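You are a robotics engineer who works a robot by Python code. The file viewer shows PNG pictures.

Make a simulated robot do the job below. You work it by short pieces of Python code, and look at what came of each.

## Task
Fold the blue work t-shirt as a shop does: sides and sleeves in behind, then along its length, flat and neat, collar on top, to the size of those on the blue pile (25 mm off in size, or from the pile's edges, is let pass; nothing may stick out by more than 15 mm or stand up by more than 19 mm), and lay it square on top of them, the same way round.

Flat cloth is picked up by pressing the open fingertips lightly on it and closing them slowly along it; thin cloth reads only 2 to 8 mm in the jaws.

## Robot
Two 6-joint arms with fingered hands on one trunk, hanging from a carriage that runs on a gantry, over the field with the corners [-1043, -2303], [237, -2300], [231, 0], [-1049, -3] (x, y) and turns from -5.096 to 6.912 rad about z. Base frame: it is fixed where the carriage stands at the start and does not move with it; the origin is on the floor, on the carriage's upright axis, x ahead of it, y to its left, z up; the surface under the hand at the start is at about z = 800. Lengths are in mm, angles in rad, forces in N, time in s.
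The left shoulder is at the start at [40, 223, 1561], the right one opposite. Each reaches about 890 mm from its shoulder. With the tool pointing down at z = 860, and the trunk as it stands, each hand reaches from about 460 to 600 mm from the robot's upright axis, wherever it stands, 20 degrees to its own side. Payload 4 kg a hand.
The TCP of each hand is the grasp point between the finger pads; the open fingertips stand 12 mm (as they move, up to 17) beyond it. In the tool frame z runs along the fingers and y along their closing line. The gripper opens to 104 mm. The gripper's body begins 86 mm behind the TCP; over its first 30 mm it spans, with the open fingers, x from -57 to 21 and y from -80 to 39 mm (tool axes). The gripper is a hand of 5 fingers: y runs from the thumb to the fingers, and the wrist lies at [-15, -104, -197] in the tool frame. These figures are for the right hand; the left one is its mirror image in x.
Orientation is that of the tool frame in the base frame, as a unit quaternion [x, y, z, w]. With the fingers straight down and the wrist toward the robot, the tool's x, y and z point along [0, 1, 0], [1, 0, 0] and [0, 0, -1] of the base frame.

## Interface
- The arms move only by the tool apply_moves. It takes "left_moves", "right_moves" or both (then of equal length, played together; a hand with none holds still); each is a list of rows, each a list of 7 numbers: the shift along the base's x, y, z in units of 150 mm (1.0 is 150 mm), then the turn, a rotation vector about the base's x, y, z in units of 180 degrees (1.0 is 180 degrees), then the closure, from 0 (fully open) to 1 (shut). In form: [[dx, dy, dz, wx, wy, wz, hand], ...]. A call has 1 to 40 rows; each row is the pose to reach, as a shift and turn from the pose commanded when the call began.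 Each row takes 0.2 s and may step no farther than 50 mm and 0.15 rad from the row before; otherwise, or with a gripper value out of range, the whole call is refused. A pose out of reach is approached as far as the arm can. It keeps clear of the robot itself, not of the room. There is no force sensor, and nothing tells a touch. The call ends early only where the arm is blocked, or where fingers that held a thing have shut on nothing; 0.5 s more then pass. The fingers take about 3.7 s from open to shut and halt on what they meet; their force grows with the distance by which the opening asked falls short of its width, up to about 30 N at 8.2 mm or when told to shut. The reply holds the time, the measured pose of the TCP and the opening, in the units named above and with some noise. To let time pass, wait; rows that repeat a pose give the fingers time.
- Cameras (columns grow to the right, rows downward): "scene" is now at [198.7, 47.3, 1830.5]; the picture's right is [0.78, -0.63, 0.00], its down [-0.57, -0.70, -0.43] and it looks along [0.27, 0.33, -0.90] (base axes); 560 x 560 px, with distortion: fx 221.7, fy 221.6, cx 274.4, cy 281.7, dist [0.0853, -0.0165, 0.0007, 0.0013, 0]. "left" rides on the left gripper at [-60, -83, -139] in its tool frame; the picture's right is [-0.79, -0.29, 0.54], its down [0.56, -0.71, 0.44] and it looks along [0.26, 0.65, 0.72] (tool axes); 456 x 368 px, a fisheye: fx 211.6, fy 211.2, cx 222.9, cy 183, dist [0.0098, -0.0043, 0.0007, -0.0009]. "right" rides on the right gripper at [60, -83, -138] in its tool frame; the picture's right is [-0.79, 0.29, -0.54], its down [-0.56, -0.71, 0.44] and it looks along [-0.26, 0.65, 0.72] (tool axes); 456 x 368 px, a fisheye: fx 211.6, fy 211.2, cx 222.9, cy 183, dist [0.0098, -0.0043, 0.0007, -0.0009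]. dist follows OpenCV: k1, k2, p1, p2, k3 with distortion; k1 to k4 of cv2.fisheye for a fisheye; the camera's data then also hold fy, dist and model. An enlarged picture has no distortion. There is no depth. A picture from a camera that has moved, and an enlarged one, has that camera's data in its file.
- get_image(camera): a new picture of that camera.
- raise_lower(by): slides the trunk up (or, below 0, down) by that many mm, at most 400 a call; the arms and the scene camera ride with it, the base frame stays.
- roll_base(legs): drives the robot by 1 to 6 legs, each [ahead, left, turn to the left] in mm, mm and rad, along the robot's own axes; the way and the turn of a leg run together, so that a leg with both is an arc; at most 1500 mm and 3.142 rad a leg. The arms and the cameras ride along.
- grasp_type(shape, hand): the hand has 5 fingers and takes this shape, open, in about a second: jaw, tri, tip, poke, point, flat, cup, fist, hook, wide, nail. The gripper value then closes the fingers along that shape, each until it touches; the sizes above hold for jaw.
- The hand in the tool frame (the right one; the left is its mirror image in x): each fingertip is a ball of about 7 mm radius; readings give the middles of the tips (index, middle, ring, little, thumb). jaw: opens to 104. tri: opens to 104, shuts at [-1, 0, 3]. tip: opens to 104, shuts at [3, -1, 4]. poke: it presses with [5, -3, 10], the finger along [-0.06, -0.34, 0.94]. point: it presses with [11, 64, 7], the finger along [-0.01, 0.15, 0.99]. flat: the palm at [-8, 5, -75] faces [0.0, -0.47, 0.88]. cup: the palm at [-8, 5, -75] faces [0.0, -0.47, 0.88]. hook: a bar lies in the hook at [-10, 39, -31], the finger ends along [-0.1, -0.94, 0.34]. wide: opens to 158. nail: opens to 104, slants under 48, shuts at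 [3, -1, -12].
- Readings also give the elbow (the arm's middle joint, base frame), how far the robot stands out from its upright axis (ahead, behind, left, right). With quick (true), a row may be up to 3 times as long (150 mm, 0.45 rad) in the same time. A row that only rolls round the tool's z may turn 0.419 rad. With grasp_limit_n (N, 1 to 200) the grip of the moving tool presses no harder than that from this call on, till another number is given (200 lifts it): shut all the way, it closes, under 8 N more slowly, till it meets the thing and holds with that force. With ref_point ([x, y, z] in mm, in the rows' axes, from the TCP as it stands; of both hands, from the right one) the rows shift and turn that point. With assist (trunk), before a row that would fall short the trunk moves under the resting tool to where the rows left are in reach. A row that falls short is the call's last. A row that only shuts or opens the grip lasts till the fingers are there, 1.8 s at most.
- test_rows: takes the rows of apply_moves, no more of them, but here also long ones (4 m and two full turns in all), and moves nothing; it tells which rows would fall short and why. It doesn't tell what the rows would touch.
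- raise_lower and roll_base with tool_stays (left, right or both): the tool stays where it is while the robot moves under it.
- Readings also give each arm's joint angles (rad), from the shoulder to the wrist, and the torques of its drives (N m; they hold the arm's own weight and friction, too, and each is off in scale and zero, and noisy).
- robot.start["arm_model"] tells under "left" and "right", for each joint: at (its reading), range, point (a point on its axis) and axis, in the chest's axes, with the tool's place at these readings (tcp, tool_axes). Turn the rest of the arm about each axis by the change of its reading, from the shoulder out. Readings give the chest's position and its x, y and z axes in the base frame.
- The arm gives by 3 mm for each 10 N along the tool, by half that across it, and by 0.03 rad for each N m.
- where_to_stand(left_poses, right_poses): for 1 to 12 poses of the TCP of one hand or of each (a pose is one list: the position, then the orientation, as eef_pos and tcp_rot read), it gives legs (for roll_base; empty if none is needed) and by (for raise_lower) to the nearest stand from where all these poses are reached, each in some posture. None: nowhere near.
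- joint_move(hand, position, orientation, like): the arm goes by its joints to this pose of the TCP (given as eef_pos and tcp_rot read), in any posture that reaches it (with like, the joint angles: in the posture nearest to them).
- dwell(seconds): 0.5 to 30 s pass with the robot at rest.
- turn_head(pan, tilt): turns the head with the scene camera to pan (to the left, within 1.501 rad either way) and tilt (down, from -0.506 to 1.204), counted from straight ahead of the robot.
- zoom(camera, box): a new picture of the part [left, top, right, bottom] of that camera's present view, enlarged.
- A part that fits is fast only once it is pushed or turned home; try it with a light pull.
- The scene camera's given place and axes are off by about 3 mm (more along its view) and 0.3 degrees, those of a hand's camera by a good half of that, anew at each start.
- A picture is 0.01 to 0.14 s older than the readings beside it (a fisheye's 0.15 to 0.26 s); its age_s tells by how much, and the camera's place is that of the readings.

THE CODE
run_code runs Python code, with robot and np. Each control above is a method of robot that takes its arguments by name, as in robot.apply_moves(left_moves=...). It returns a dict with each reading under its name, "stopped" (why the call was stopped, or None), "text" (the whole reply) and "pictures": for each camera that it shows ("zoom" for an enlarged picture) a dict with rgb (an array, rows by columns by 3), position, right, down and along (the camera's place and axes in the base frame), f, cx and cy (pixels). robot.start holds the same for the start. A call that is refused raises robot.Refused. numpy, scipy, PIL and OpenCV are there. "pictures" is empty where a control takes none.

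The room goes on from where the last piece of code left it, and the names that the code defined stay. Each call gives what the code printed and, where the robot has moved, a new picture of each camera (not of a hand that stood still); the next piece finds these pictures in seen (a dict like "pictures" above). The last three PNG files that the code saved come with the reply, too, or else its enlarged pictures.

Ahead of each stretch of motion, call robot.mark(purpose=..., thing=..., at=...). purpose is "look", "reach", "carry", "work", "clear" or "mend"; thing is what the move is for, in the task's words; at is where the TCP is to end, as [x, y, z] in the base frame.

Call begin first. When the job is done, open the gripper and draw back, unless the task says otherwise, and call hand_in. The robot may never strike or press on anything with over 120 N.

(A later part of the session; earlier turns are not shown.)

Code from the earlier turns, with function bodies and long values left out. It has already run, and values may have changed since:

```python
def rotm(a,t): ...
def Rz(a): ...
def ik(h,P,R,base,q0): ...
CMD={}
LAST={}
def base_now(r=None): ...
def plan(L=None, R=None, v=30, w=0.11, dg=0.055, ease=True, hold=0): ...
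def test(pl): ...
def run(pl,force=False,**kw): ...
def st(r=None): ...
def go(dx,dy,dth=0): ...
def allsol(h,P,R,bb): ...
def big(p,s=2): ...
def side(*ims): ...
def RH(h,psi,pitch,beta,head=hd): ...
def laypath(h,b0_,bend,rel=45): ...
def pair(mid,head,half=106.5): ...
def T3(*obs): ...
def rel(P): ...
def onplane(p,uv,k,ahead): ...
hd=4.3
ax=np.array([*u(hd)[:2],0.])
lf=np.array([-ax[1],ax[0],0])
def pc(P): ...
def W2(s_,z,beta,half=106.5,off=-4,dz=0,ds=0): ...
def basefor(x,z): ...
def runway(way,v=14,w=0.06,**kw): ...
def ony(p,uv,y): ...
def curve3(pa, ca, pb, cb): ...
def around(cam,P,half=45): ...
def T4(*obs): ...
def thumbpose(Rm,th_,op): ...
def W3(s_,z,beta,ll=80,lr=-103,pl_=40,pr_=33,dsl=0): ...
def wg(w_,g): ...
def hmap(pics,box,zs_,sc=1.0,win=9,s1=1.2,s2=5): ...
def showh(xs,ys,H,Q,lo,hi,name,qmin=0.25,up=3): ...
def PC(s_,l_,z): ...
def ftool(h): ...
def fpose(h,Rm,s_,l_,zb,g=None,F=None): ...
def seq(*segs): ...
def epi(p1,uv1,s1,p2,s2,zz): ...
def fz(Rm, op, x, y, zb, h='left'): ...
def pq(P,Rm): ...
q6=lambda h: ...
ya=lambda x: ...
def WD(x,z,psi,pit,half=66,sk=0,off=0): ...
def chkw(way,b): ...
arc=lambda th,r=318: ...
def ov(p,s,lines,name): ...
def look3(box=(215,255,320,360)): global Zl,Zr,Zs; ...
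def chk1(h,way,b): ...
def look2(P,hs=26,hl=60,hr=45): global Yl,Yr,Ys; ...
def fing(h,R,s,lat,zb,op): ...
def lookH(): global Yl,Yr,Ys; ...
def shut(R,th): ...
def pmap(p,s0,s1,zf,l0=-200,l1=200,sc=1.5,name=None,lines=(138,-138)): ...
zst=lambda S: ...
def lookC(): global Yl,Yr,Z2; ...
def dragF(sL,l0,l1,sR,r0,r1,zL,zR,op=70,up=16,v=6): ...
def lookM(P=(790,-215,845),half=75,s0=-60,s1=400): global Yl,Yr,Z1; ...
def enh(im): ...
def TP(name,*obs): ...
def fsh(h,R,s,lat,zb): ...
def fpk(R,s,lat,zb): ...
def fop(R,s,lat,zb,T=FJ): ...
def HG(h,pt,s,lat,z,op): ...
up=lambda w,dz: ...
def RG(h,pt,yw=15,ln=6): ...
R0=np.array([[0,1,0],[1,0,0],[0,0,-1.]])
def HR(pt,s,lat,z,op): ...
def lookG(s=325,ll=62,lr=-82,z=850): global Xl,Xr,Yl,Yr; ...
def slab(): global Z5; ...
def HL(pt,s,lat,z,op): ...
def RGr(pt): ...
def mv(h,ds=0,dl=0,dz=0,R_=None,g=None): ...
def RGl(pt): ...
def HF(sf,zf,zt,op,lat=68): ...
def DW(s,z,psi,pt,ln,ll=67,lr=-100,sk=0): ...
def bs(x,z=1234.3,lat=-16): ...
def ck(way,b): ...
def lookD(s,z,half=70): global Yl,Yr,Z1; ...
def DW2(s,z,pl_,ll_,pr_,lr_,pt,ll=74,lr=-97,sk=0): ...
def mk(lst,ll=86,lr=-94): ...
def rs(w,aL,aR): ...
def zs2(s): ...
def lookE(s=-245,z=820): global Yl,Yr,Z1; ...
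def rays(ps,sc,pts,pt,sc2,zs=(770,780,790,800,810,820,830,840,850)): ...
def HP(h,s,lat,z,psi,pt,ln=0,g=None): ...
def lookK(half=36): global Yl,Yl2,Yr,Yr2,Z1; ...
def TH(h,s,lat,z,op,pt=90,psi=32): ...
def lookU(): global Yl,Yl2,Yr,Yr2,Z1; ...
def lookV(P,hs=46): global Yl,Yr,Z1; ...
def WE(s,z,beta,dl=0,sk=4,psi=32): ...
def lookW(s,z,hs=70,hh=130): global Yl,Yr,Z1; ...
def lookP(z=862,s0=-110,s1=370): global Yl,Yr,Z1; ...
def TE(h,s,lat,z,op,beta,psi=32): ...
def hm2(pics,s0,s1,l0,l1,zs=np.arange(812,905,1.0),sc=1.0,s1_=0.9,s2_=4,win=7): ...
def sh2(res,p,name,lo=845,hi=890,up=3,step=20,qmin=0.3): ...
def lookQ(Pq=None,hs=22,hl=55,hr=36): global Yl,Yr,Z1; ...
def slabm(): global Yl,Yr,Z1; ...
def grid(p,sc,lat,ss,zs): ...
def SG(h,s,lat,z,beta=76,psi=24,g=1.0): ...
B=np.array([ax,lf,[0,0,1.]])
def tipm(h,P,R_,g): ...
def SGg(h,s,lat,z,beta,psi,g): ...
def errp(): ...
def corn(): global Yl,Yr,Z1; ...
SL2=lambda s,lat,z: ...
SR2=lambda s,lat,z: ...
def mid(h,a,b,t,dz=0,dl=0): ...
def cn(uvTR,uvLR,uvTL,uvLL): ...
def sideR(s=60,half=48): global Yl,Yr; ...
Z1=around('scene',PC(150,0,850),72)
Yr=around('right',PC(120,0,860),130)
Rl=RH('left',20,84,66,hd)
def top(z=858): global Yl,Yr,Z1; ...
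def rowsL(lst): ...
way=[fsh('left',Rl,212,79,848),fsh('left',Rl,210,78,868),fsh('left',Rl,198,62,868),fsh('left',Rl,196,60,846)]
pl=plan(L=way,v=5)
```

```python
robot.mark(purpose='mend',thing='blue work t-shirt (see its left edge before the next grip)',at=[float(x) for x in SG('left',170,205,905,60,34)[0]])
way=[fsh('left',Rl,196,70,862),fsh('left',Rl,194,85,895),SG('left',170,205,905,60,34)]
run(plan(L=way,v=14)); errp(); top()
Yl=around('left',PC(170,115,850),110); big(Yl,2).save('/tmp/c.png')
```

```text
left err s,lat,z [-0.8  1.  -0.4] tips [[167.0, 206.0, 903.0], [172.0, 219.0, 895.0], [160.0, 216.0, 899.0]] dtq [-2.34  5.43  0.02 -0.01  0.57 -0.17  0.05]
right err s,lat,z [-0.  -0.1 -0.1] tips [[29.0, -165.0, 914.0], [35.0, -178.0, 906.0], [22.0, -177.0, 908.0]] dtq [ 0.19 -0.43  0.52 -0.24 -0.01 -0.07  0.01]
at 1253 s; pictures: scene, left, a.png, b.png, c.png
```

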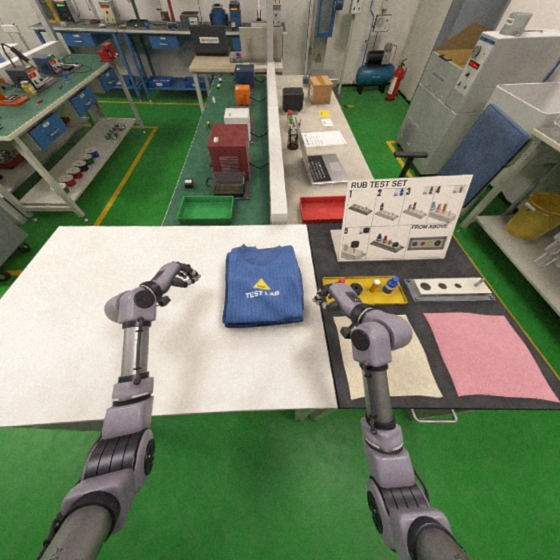

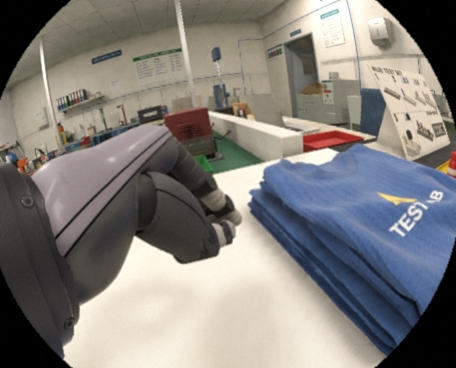

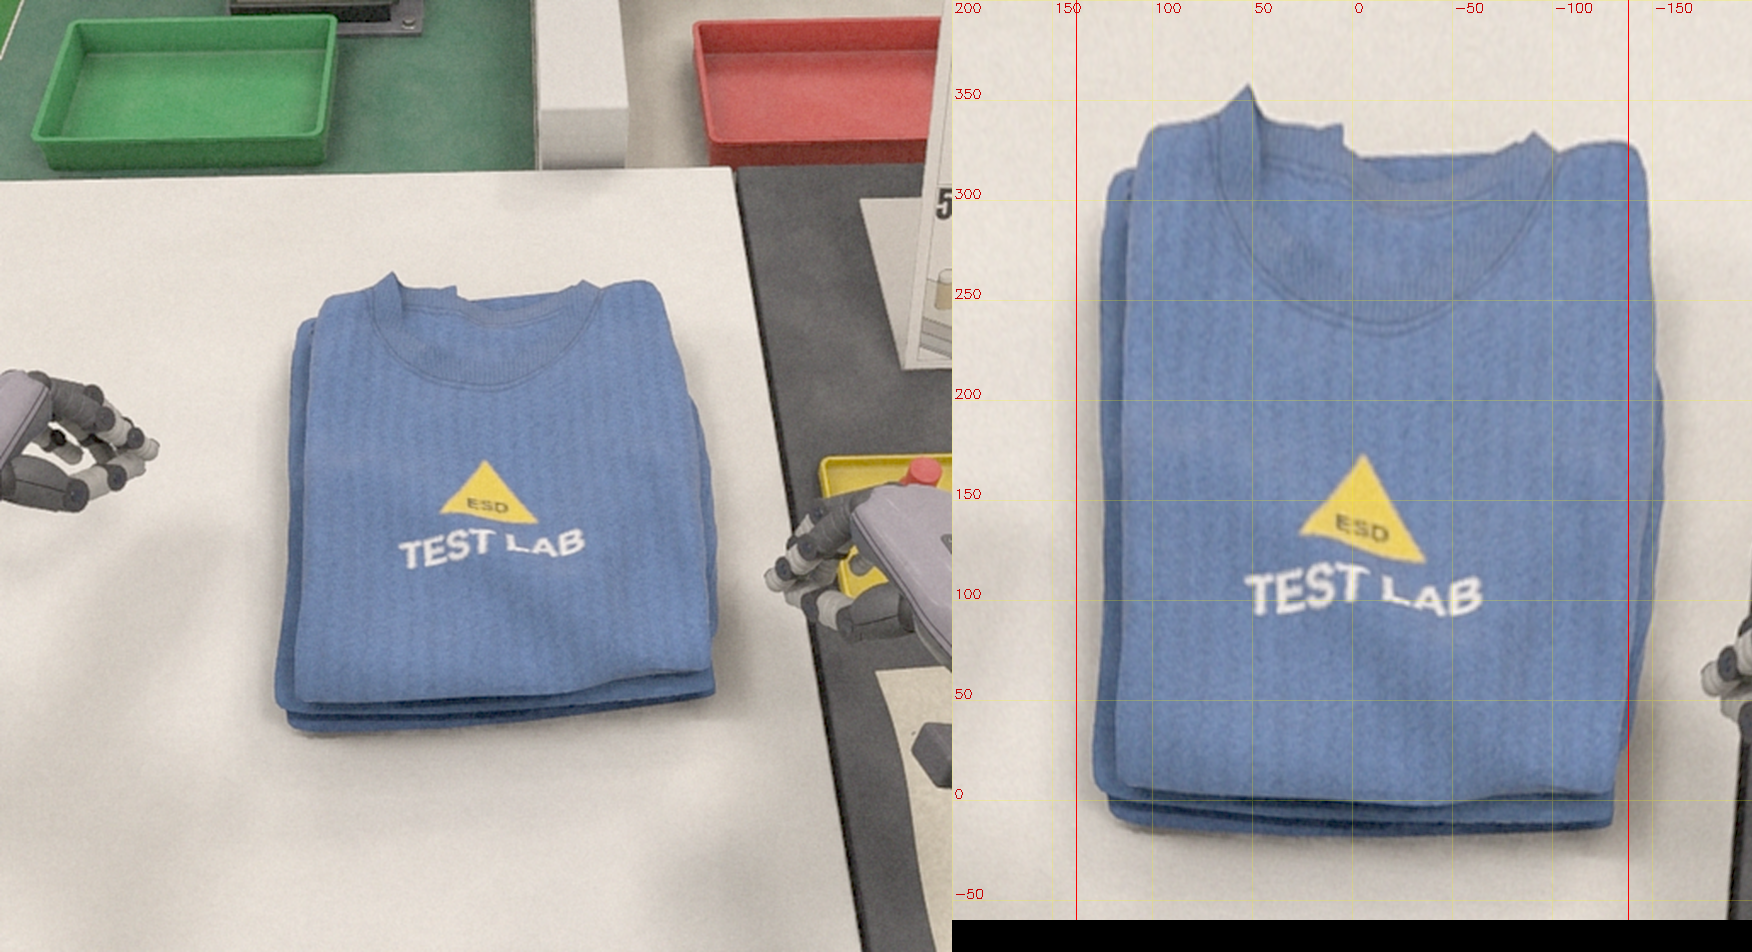

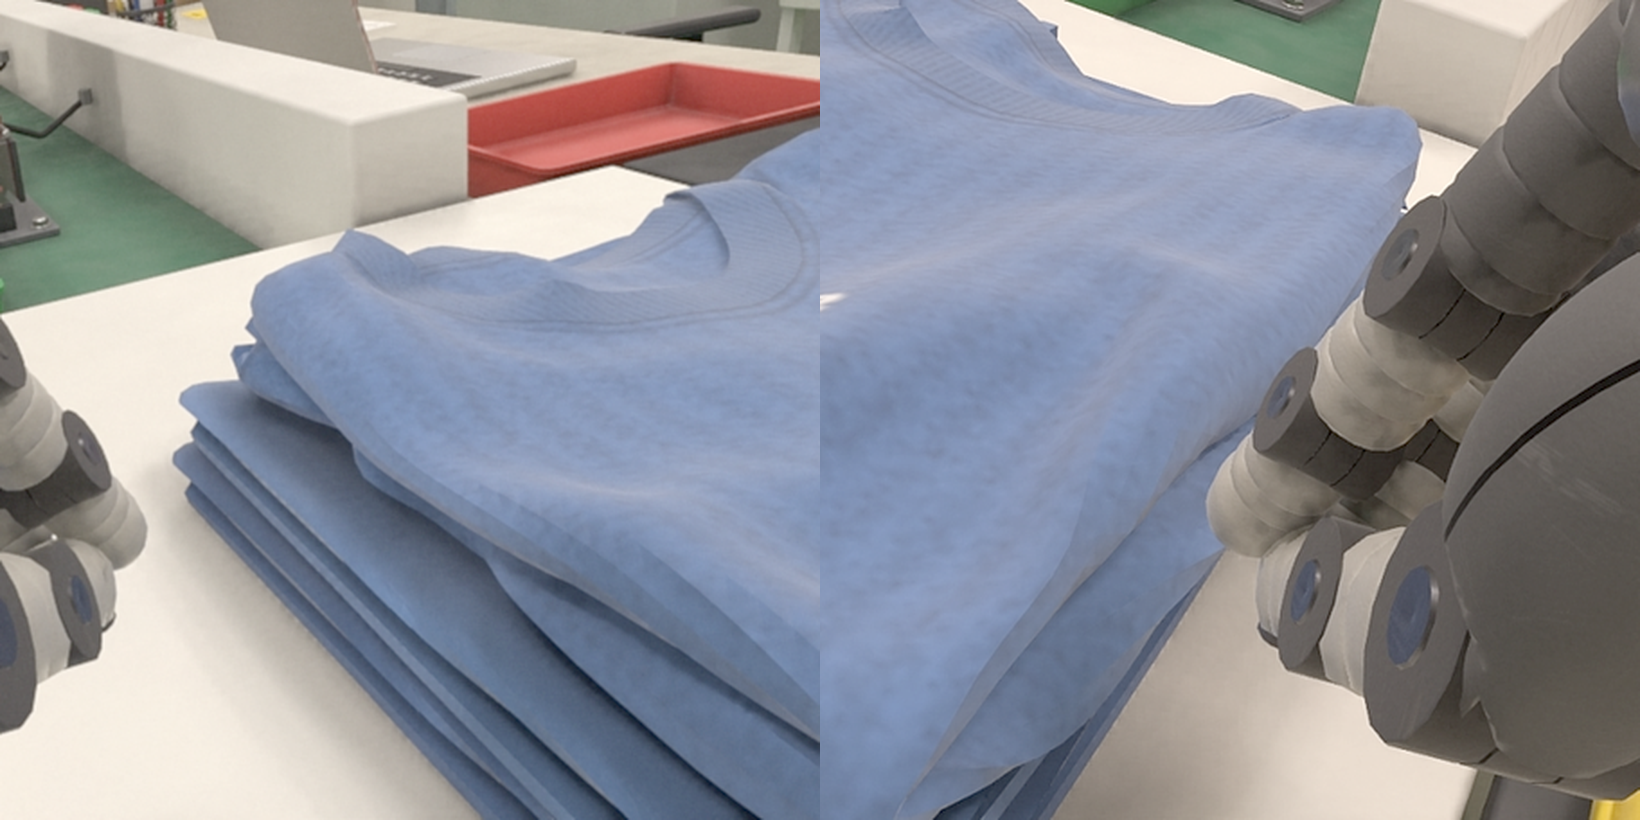

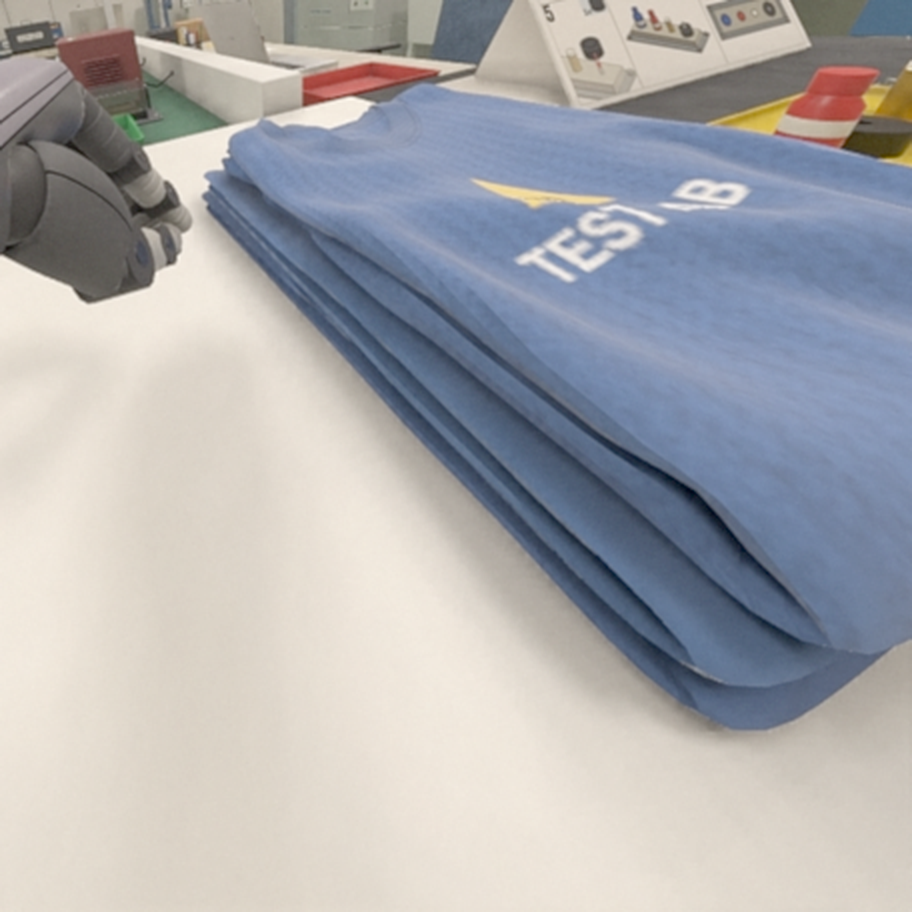

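```python
for ps in (20,26,32):
    R_=RH('left',ps,84,66,hd)
    pl=plan(L=[fsh('left',R_,90,140,905),fsh('left',R_,36,94,892),fsh('left',R_,33,94,842)],v=14)
    print(ps,test(pl)); print(np.round([pc(t) for t in tipm('left',*pl['left'][-1])]))
```

```text
20 ["left hand would fall short: row 10, 11, 12, 13, 14, 15, 16, 17, 18, 19 (row 10: the arm would meet the robot's body; short by 9.0 mm and 0.0 rad; the last pose is in reach with the trunk moved by 100.0 mm; with assist the robot looks for a place from which the rows are in reach)"]
[[ 33.  78. 859.]
 [ 35.  93. 854.]
 [ 37. 110. 853.]
 [ 37. 132. 858.]
 [ 19.  85. 853.]]
26 ["left hand would fall short: row 12, 13, 14, 15, 16, 17, 18, 19 (row 12: the arm would meet the robot's body; short by 14.0 mm and 0.0 rad; the last pose is in reach with the trunk moved by 50.0 mm; with assist the robot looks for a place from which the rows are in reach)"]
[[ 32.  79. 862.]
 [ 35.  93. 855.]
 [ 38. 109. 853.]
 [ 39. 132. 856.]
 [ 19.  85. 855.]]
32 ["left hand would fall short: row 13, 14, 15, 16, 17, 18, 19 (row 13: the arm would meet the robot's body; short by 3.0 mm and 0.0 rad; another posture of the arm reaches the last pose; with assist the robot looks for a place from which the rows are in reach)"]
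[[ 32.  80. 864.]
 [ 35.  93. 857.]
 [ 38. 109. 853.]
 [ 41. 131. 854.]
 [ 18.  86. 858.]]
at 1253 s; pictures: scene
```

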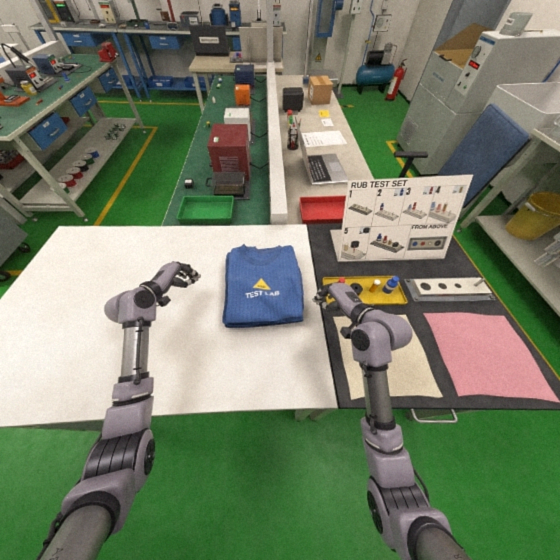

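```python
robot.mark(purpose='mend',thing='blue work t-shirt (press the left fold corner)',at=[float(x) for x in fsh('left',Rl,33,93,846)[0]])
go(*(-135*ax[:2]))
pl=plan(L=[fsh('left',Rl,34,120,898),fsh('left',Rl,33,93,884),fsh('left',Rl,33,93,862),fsh('left',Rl,33,93,846)],v=10,hold=1); print(test(pl))
run(pl); errp()
def top2(z=858):
    global Z1,Yl,Yr
    Z1=around('scene',PC(150,0,850),74)
    side(big(Z1,1.7),pmap(Z1,-60,400,z,sc=2.0)).save('/tmp/a.png')
    Yl=around('left',PC(40,100,850),70); Yr=around('right',PC(40,20,850),90)
    side(big(Yl,1.8),big(Yr,1.8)).save('/tmp/b.png')
top2()
```

```text
['every row is in reach']
left err s,lat,z [-0.1 -0.1  0.4] tips [[26.0, 79.0, 861.0], [34.0, 92.0, 856.0], [28.0, 88.0, 862.0]] dtq [-3.86  0.56 -0.25 -1.18  0.   -0.43 -0.03]
right err s,lat,z [-0.4  0.1  0. ] tips [[-108.0, -166.0, 914.0], [-102.0, -178.0, 908.0], [-114.0, -175.0, 908.0]] dtq [-0.13 -0.36  0.21  0.    0.07 -0.04 -0.07]
at 1260 s; pictures: scene, right, left, a.png, b.png
```

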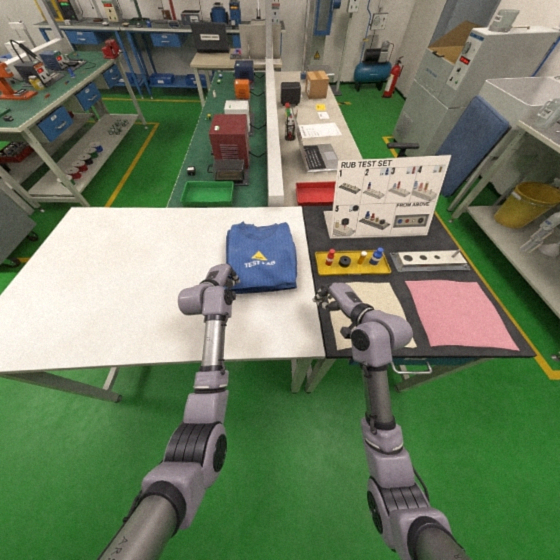

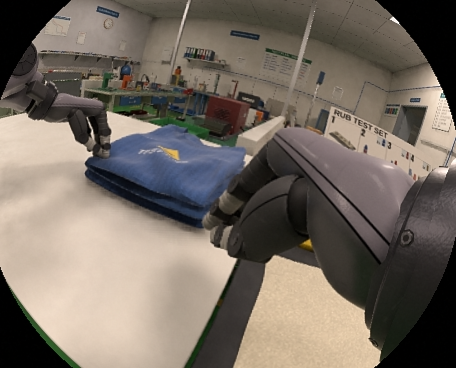

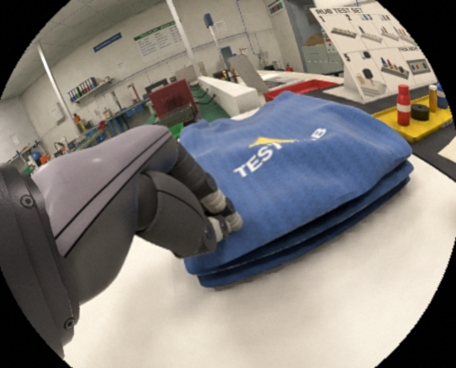

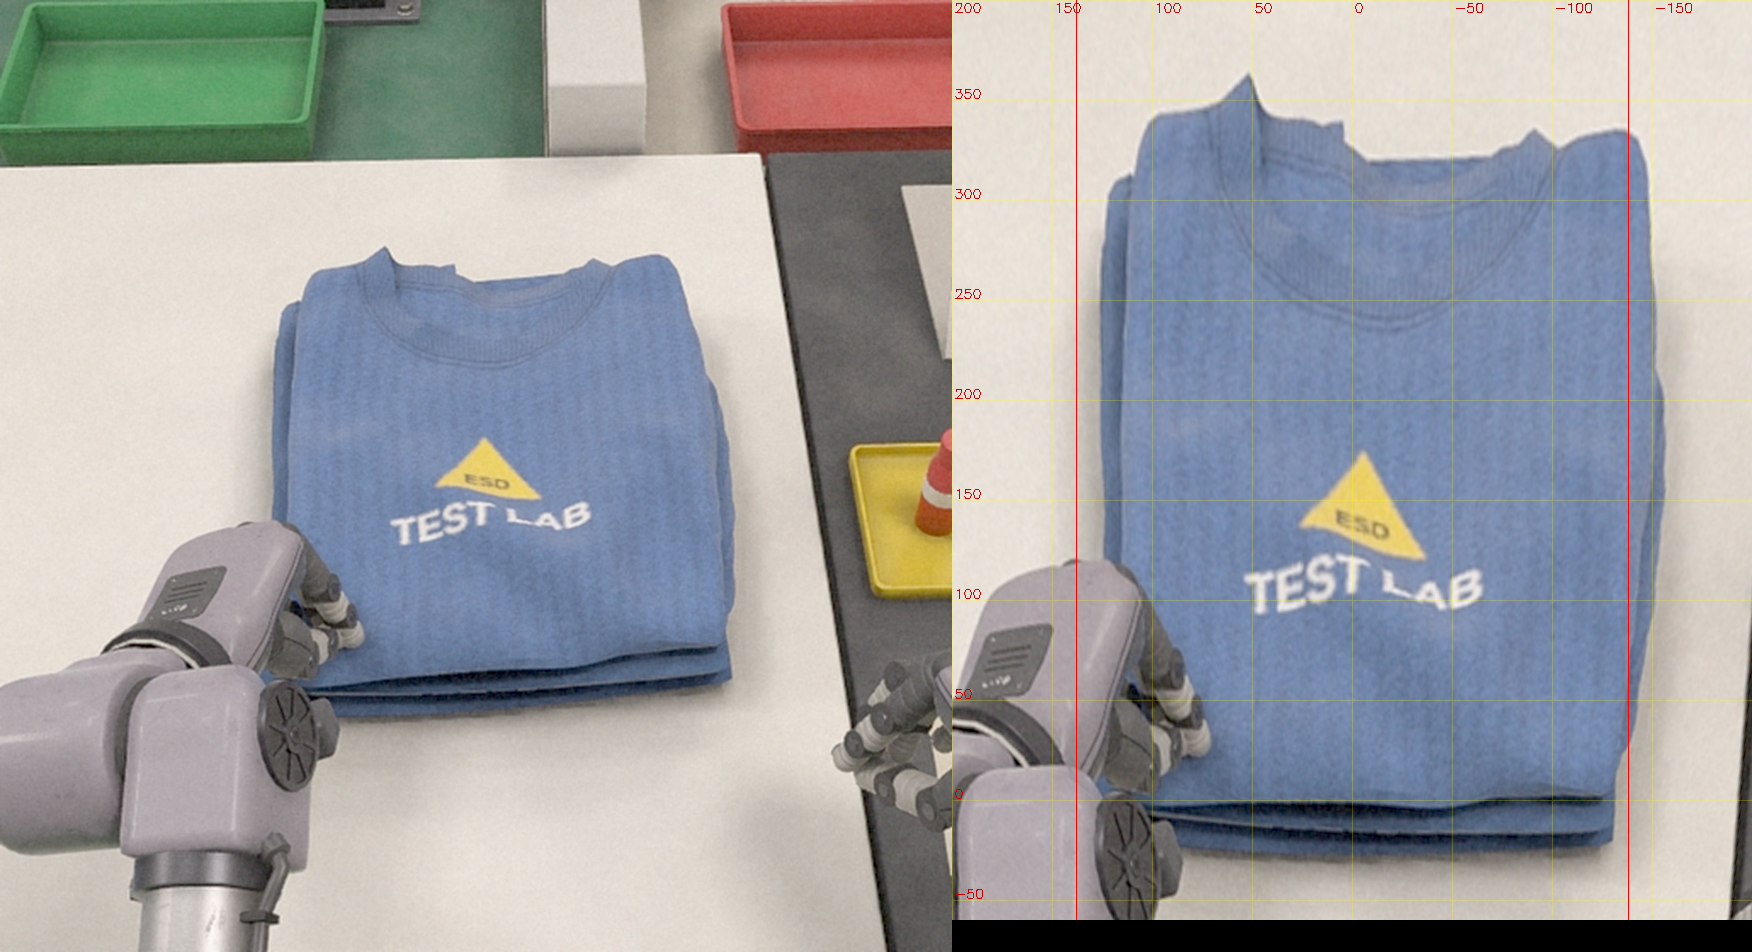

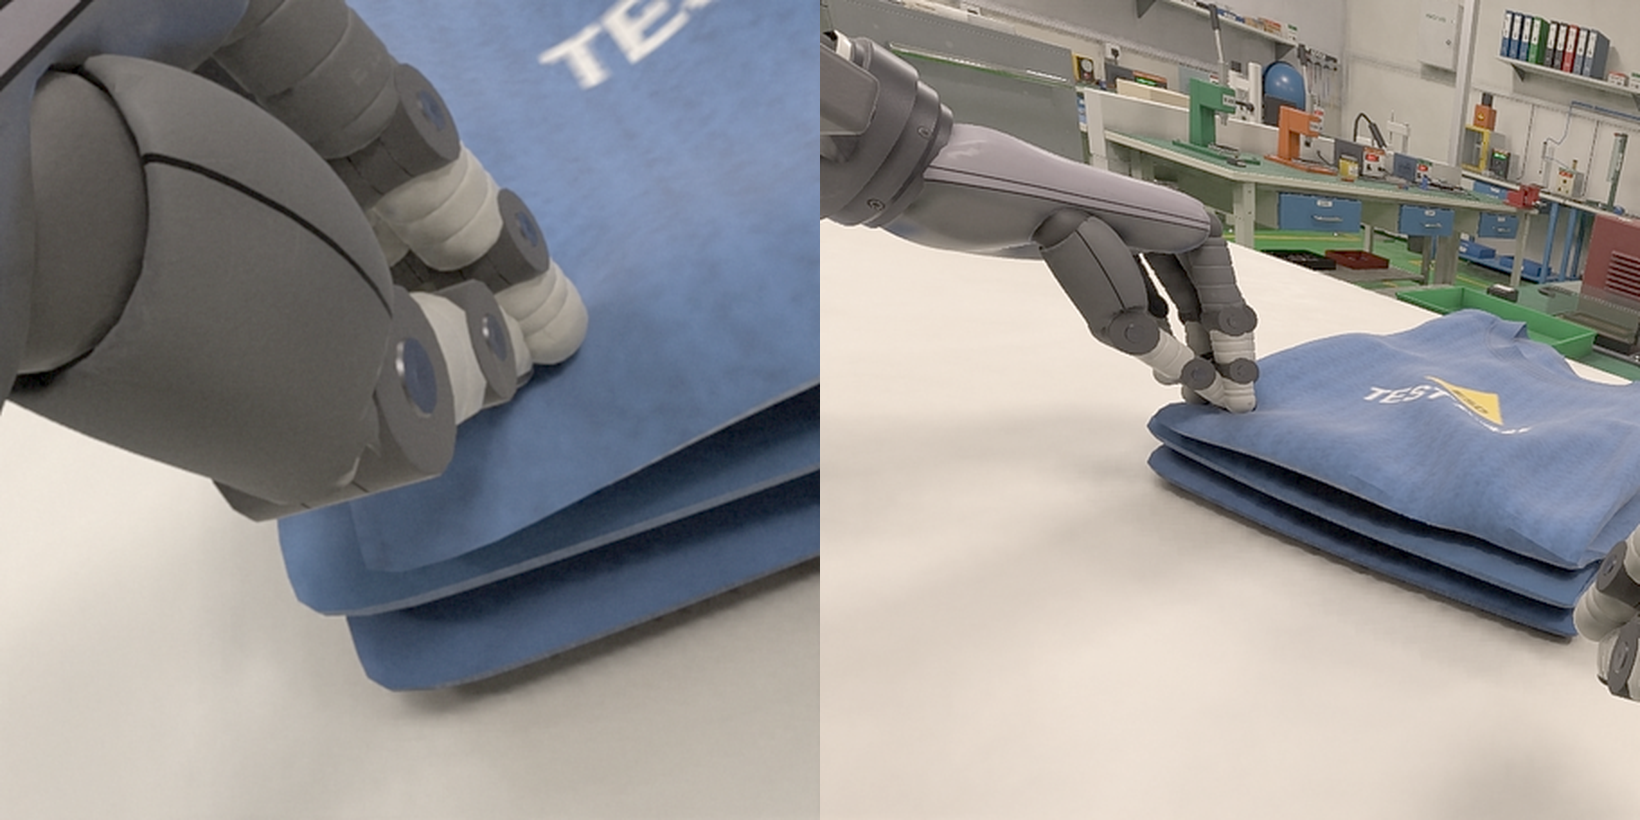

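```python
run(rowsL([(33,93,844),(33,93,842)]+[(33,93,841.5)]*5+[(33,93,844),(33,93,847)])); errp(); top2()
```

```text
left err s,lat,z [-0.3  0.5  0.2] tips [[25.0, 80.0, 863.0], [34.0, 92.0, 857.0], [28.0, 89.0, 863.0]] dtq [-3.7   0.3  -0.06 -0.57 -0.03 -0.31  0.01]
right err s,lat,z [-0.5  0.1 -0.1] tips [[-108.0, -166.0, 914.0], [-102.0, -178.0, 908.0], [-114.0, -175.0, 908.0]] dtq [-0.57  0.3  -0.19  0.19  0.09 -0.12  0.01]
at 1264 s; pictures: scene, a.png, b.png
```

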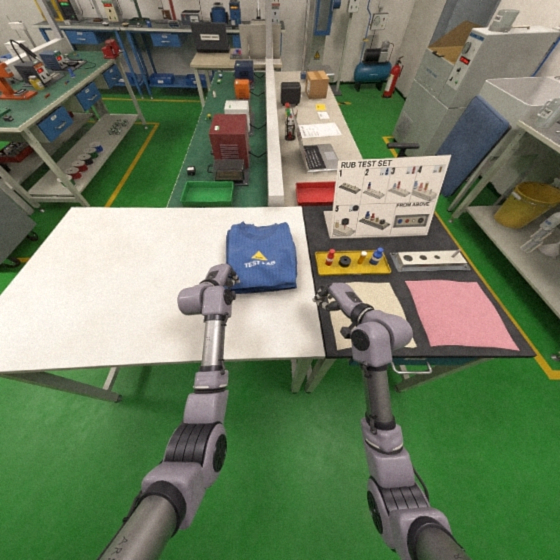

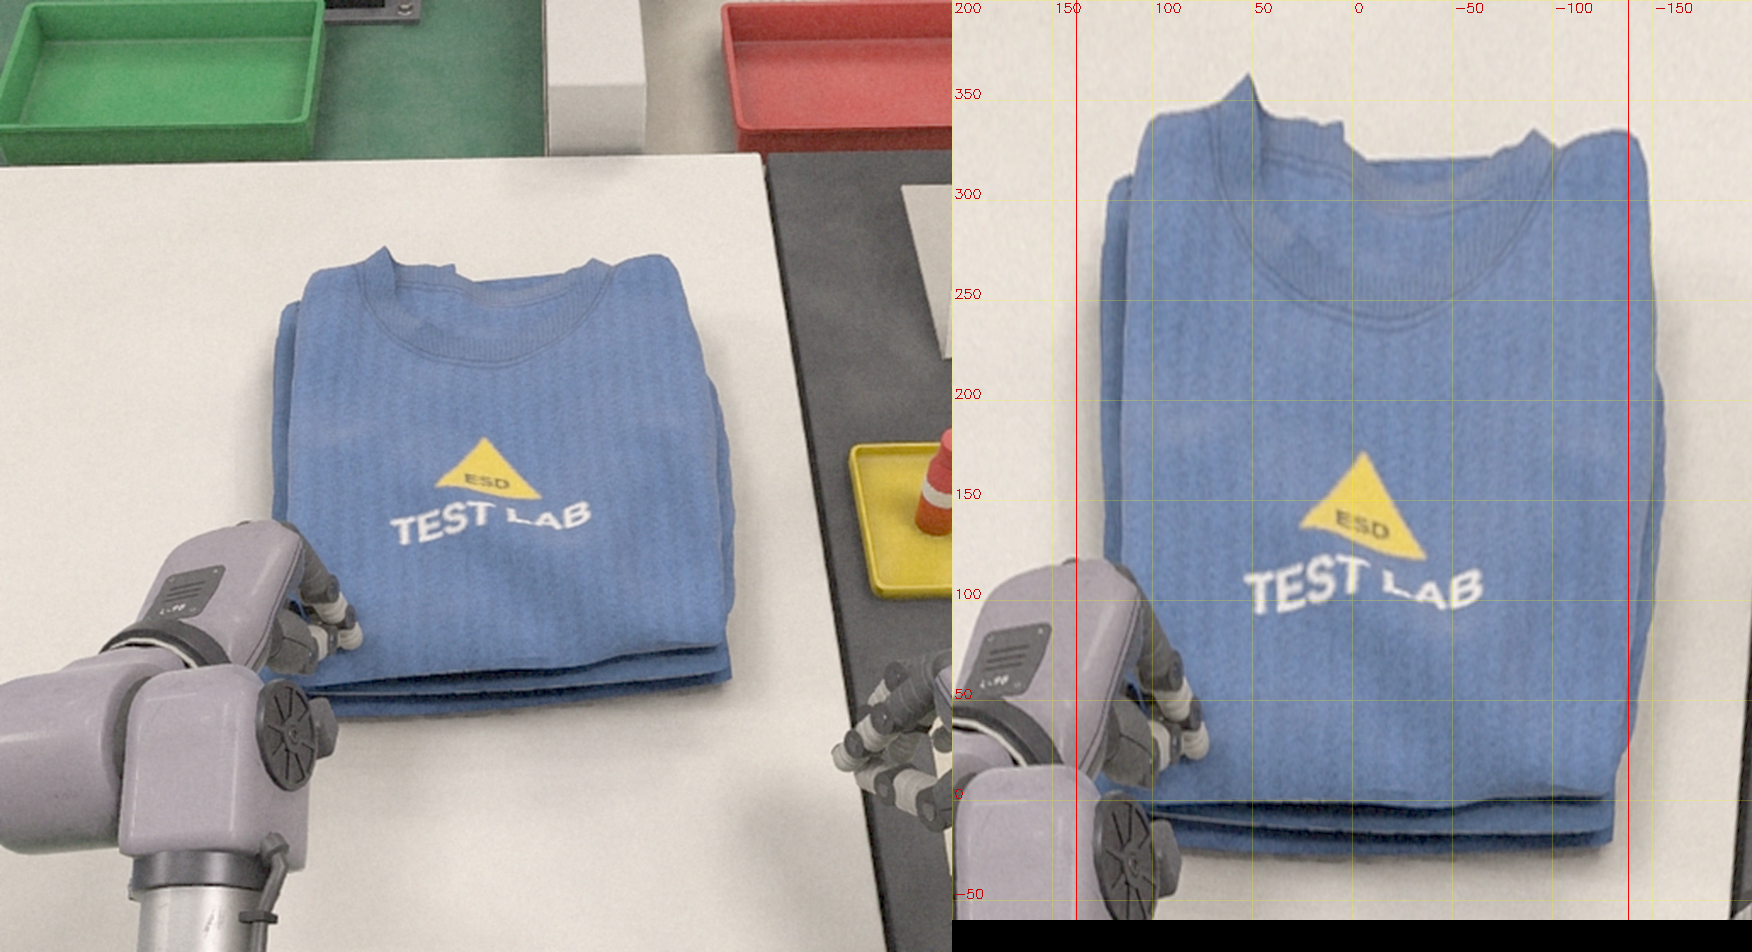

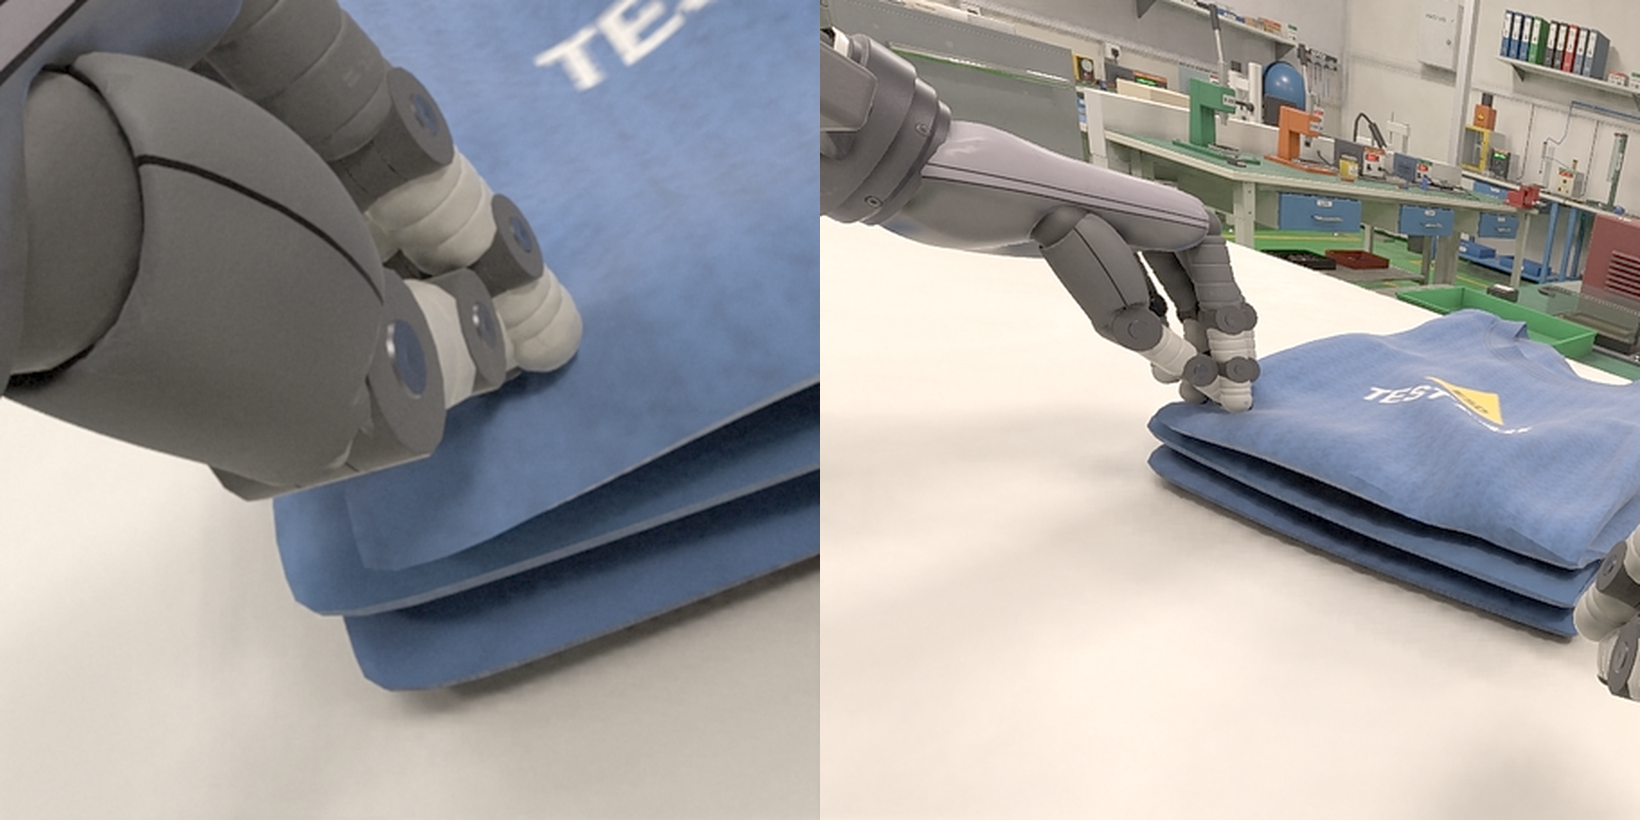

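```python
am=robot.start['arm_model']['left']
print({k:(v if k not in('joints',) else None) for k,v in am.items()} if isinstance(am,dict) else am)
def RS(head,p,roll=0):
    "left hand, tool z heading 'head' (deg, pile frame), depressed by p, closing line in that vertical plane"
    return Rz(np.radians(hd+head))@rotm([0,1,0],-np.radians(90-p))@rotm([0,0,1],np.radians(roll))@R0
print(np.round(B@RS(-80,45),2))
```

```text
{'at': [-0.30281, 0.80198, 0.0, 1.9696, 0.54542, -0.93846, 0.35325], 'range': [[-1.15192, 2.96706], [-0.40143, 2.56563], [0.0, 0.0], [0.03491, 2.51327], [-2.86234, 2.86234], [-2.00713, 2.00713], [-3.00197, 3.00197]], 'point': [[40.0, 152.3, 0.0], [40.0, 223.0, 0.0], [18.6, 297.2, -68.5], [-2.5, 470.3, -237.4], [97.8, 462.8, -261.1], [316.8, 462.8, -251.6], [349.9, 462.9, -295.6]], 'axis': [[0.0, -1.0, 0.0], [0.9545, 0.0, -0.2983], [0.0, 0.0, 0.0], [-0.2144, -0.6953, -0.686], [-0.9601, 0.2791, 0.0171], [-0.2764, -0.938, -0.2091], [-0.6015, -0.0008, 0.7988]], 'slides': [False, False, False, False, False, False, False], 'tcp': [421.2, 448.1, -448.9], 'tool_axes': [[0.0001, 1.0, 0.0011], [1.0, -0.0001, -0.0004], [-0.0004, 0.0011, -1.0]]}
[[ 0.98  0.12  0.12]
 [ 0.17 -0.7  -0.7 ]
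 [ 0.    0.71 -0.71]]
at 1264 s; pictures: none, as the robot has not moved
```

```python
def SP(s,lat,z,op,head=-78,p=45): return thumbpose(RS(head,p),PC(s,lat,z),op)
def bsx(s,lat,dth=0,z=1234.3):
    P=PC(s,lat,0); return (P[0],P[1],np.radians(hd+dth),z)
print('base now pile',pc(np.r_[base_now()[:2],0]))
for bsn in ((-480,3,0),(-440,3,0),(-480,60,0),(-440,60,0),(-400,60,0),(-440,100,0),(-440,100,-10),(-400,100,0)):
  for head in (-70,-85):
    b=bsx(*bsn); q=q6('left'); out=[]
    for w_ in (SP(200,165,870,60,head),SP(200,128,843,60,head),SP(200,88,843,50,head),SP(200,108,852,8,head)):
        q,e,pts=ik('left',w_[0],w_[1],b,q); out.append(f"e{e:.0f} "+str(np.round(q,2).tolist()))
    print(bsn,head,' | '.join(out[1:3]),'wrist',pc(pts[4]))
```

```text
base now pile [-685.2    3.2    0. ]
(-480, 3, 0) -70 e0 [0.93, 0.12, 0.55, 1.52, -1.32, -1.62] | e0 [0.89, 0.06, 0.64, 1.48, -1.27, -1.58] wrist [143.2 307.6 928.3]
(-480, 3, 0) -85 e35 [1.11, 0.12, 0.25, 1.47, -1.53, -1.79] | e33 [1.1, 0.06, 0.25, 1.46, -1.47, -1.79] wrist [155.2 306.9 948. ]
(-440, 3, 0) -70 e0 [0.66, 0.14, 1.05, 1.5, -1.32, -1.38] | e0 [0.64, 0.07, 1.08, 1.43, -1.28, -1.37] wrist [143.3 307.6 928.2]
(-440, 3, 0) -85 e7 [0.89, 0.13, 0.65, 1.51, -1.58, -1.6] | e4 [0.98, 0.07, 0.46, 1.47, -1.52, -1.7] wrist [189.  313.4 932.2]
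(-480, 60, 0) -70 e0 [0.87, 0.03, 0.68, 1.45, -1.25, -1.54] | e0 [0.87, -0.03, 0.67, 1.41, -1.2, -1.55] wrist [143.3 307.6 928.2]
(-480, 60, 0) -85 e28 [0.92, 0.03, 0.64, 1.43, -1.44, -1.58] | e27 [0.92, -0.02, 0.64, 1.39, -1.39, -1.58] wrist [161.1 312.2 944.9]
(-440, 60, 0) -70 e0 [0.64, 0.03, 1.1, 1.39, -1.27, -1.35] | e0 [0.64, -0.04, 1.09, 1.33, -1.23, -1.35] wrist [143.3 307.6 928.2]
(-440, 60, 0) -85 e1 [1.0, 0.04, 0.43, 1.46, -1.5, -1.71] | e1 [1.06, -0.02, 0.29, 1.45, -1.44, -1.78] wrist [193.6 315.2 929.9]
(-400, 60, 0) -70 e0 [0.49, 0.03, 1.35, 1.36, -1.28, -1.25] | e0 [0.48, -0.05, 1.34, 1.29, -1.26, -1.25] wrist [143.3 307.6 928.2]
(-400, 60, 0) -85 e0 [0.68, 0.05, 1.03, 1.46, -1.53, -1.43] | e0 [0.68, -0.02, 1.02, 1.4, -1.49, -1.43] wrist [196.9 315.5 928.2]
(-440, 100, 0) -70 e0 [0.64, -0.05, 1.1, 1.32, -1.23, -1.34] | e0 [0.64, -0.12, 1.07, 1.26, -1.19, -1.36] wrist [143.3 307.6 928.2]
(-440, 100, 0) -85 e0 [1.01, -0.02, 0.4, 1.44, -1.44, -1.72] | e2 [0.93, -0.08, 0.55, 1.39, -1.4, -1.63] wrist [194.2 315.6 929.6]
(-440, 100, -10) -70 e0 [0.48, 0.16, 1.35, 1.43, -1.14, -1.22] | e0 [0.49, 0.07, 1.33, 1.35, -1.13, -1.22] wrist [143.3 307.6 928.2]
(-440, 100, -10) -85 e0 [0.67, 0.17, 1.02, 1.54, -1.42, -1.42] | e0 [0.69, 0.1, 1.0, 1.49, -1.39, -1.42] wrist [196.9 315.5 928.2]
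(-400, 100, 0) -70 e0 [0.49, -0.06, 1.35, 1.27, -1.26, -1.24] | e0 [0.49, -0.14, 1.32, 1.2, -1.24, -1.26] wrist [143.3 307.6 928.2]
(-400, 100, 0) -85 e0 [0.68, -0.03, 1.03, 1.4, -1.49, -1.42] | e0 [0.69, -0.1, 1.0, 1.34, -1.45, -1.43] wrist [196.9 315.5 928.2]
at 1264 s; pictures: none, as the robot has not moved
```

```python
def SP(s,lat,z,op,head=-80,p=45): return thumbpose(RS(head,p),PC(s,lat,z),op)
d=285*ax+30*lf
tg=SP(200,178,872,62); rel=(tg[0]-d,tg[1],tg[2])
a=fsh('left',Rl,33,95,885)
wayL=[fsh('left',Rl,33,93,865),a,mid('left',a,rel,0.4,22,10),rel]
cR=(CMD['right']['P'],CMD['right']['R'],1.0); bR=SG('right',45-285,-170-30,925,62,28)
wayR=[mid('right',cR,bR,t) for t in(0.1,0.25,0.55,1)]
pl=plan(L=wayL,R=wayR,v=14,w=0.08,dg=0.05); t=test(pl); print(len(pl['left']),t)
for i in range(0,len(pl['left']),3):
    print(i,[tuple(np.round(pc(t_)).astype(int).tolist()) for t_ in tipm('left',*pl['left'][i])[[0,2,3,4]]])
print([tuple(np.round(pc(t_)).astype(int).tolist()) for t_ in tipm('left',*tg)])
for nm,t_ in (('wrist',[15,-104,-197]),('cam',[-60,-83,-138]),('b3',[57,-80,-86]),('b4',[-21,-80,-86])): 
    P,R_,g=SP(200,95,843,10); print(nm,np.round(pc(P+R_@np.array(t_,float)),0))
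```

```text
21 ['every row is in reach']
0 [(33, 77, 870), (37, 109, 864), (37, 131, 870), (19, 84, 865)]
3 [(32, 81, 907), (37, 113, 901), (37, 135, 906), (18, 88, 901)]
6 [(16, 91, 923), (28, 122, 917), (32, 144, 922), (-6, 104, 911)]
9 [(-2, 96, 931), (17, 124, 926), (24, 146, 931), (-28, 117, 911)]
12 [(-23, 96, 935), (3, 120, 931), (14, 141, 938), (-48, 127, 906)]
15 [(-46, 95, 936), (-14, 113, 934), (1, 133, 941), (-65, 137, 897)]
18 [(-71, 94, 931), (-35, 106, 932), (-17, 123, 941), (-79, 145, 882)]
[(201, 123, 926), (219, 125, 926), (238, 131, 929), (257, 147, 938), (200, 178, 872)]
wrist [179. 300. 920.]
cam [115. 232. 893.]
b3 [237. 214. 859.]
b4 [160. 200. 859.]
at 1266 s; pictures: scene
```

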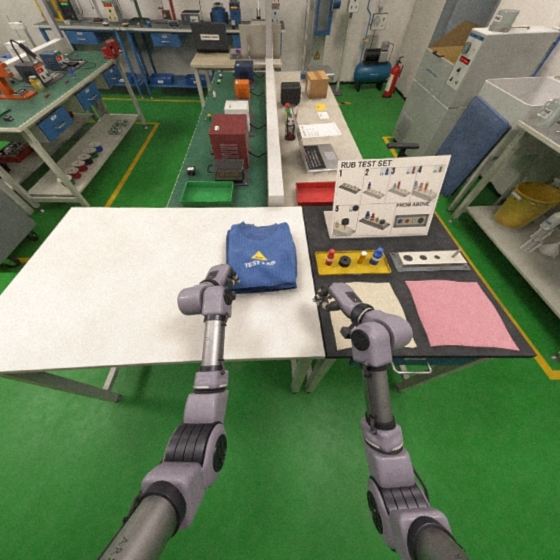

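```python
robot.mark(purpose='mend',thing='blue work t-shirt (grip its left edge to centre it on the pile)',at=[float(x) for x in tg[0]])
run(pl); go(*d[:2]); st()
T0={h:np.array(LAST[h+'_joint torques']) for h in('left','right')}; errp()
def top3(z=858,s=200,lat=110,half=50):
    global Z1,Yl,Yr
    Z1=around('scene',PC(165,0,850),100)
    side(big(Z1,1.7),pmap(Z1,-60,400,z,sc=2.0)).save('/tmp/a.png')
    Yl=around('left',PC(s,lat,855),half); Yr=around('right',PC(150,-135,850),60)
    side(big(Yl,1.8),big(Yr,1.8)).save('/tmp/b.png')
top3(half=80)
```

```text
left pos [794.5, -54.7, 902.2] err [0. 0. 0.] open 61.9 q [0.62, 0.209, 0.0, 1.201, 1.585, -1.508, -1.299] tq [22.48, 2.08, -0.15, 10.45, 1.15, 0.18, 0.0]
right pos [655.2, -396.9, 923.0] err [0. 0. 0.] open 0.0 q [-0.236, 0.298, 0.0, 2.417, 0.557, -1.033, 0.279] tq [4.51, 4.44, -0.23, 6.32, -0.7, 1.22, 0.09]
base [ 2.0170e+02 -2.2160e+02  7.4000e-02  1.2344e+03] t 1272.8
left err s,lat,z [0. 0. 0.] tips [[200.0, 125.0, 926.0], [218.0, 128.0, 926.0], [199.0, 181.0, 872.0]] dtq [0. 0. 0. 0. 0. 0. 0.]
right err s,lat,z [0. 0. 0.] tips [[41.0, -168.0, 924.0], [47.0, -181.0, 917.0], [36.0, -178.0, 919.0]] dtq [0. 0. 0. 0. 0. 0. 0.]
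at 1273 s; pictures: scene, right, left, a.png, b.png
```

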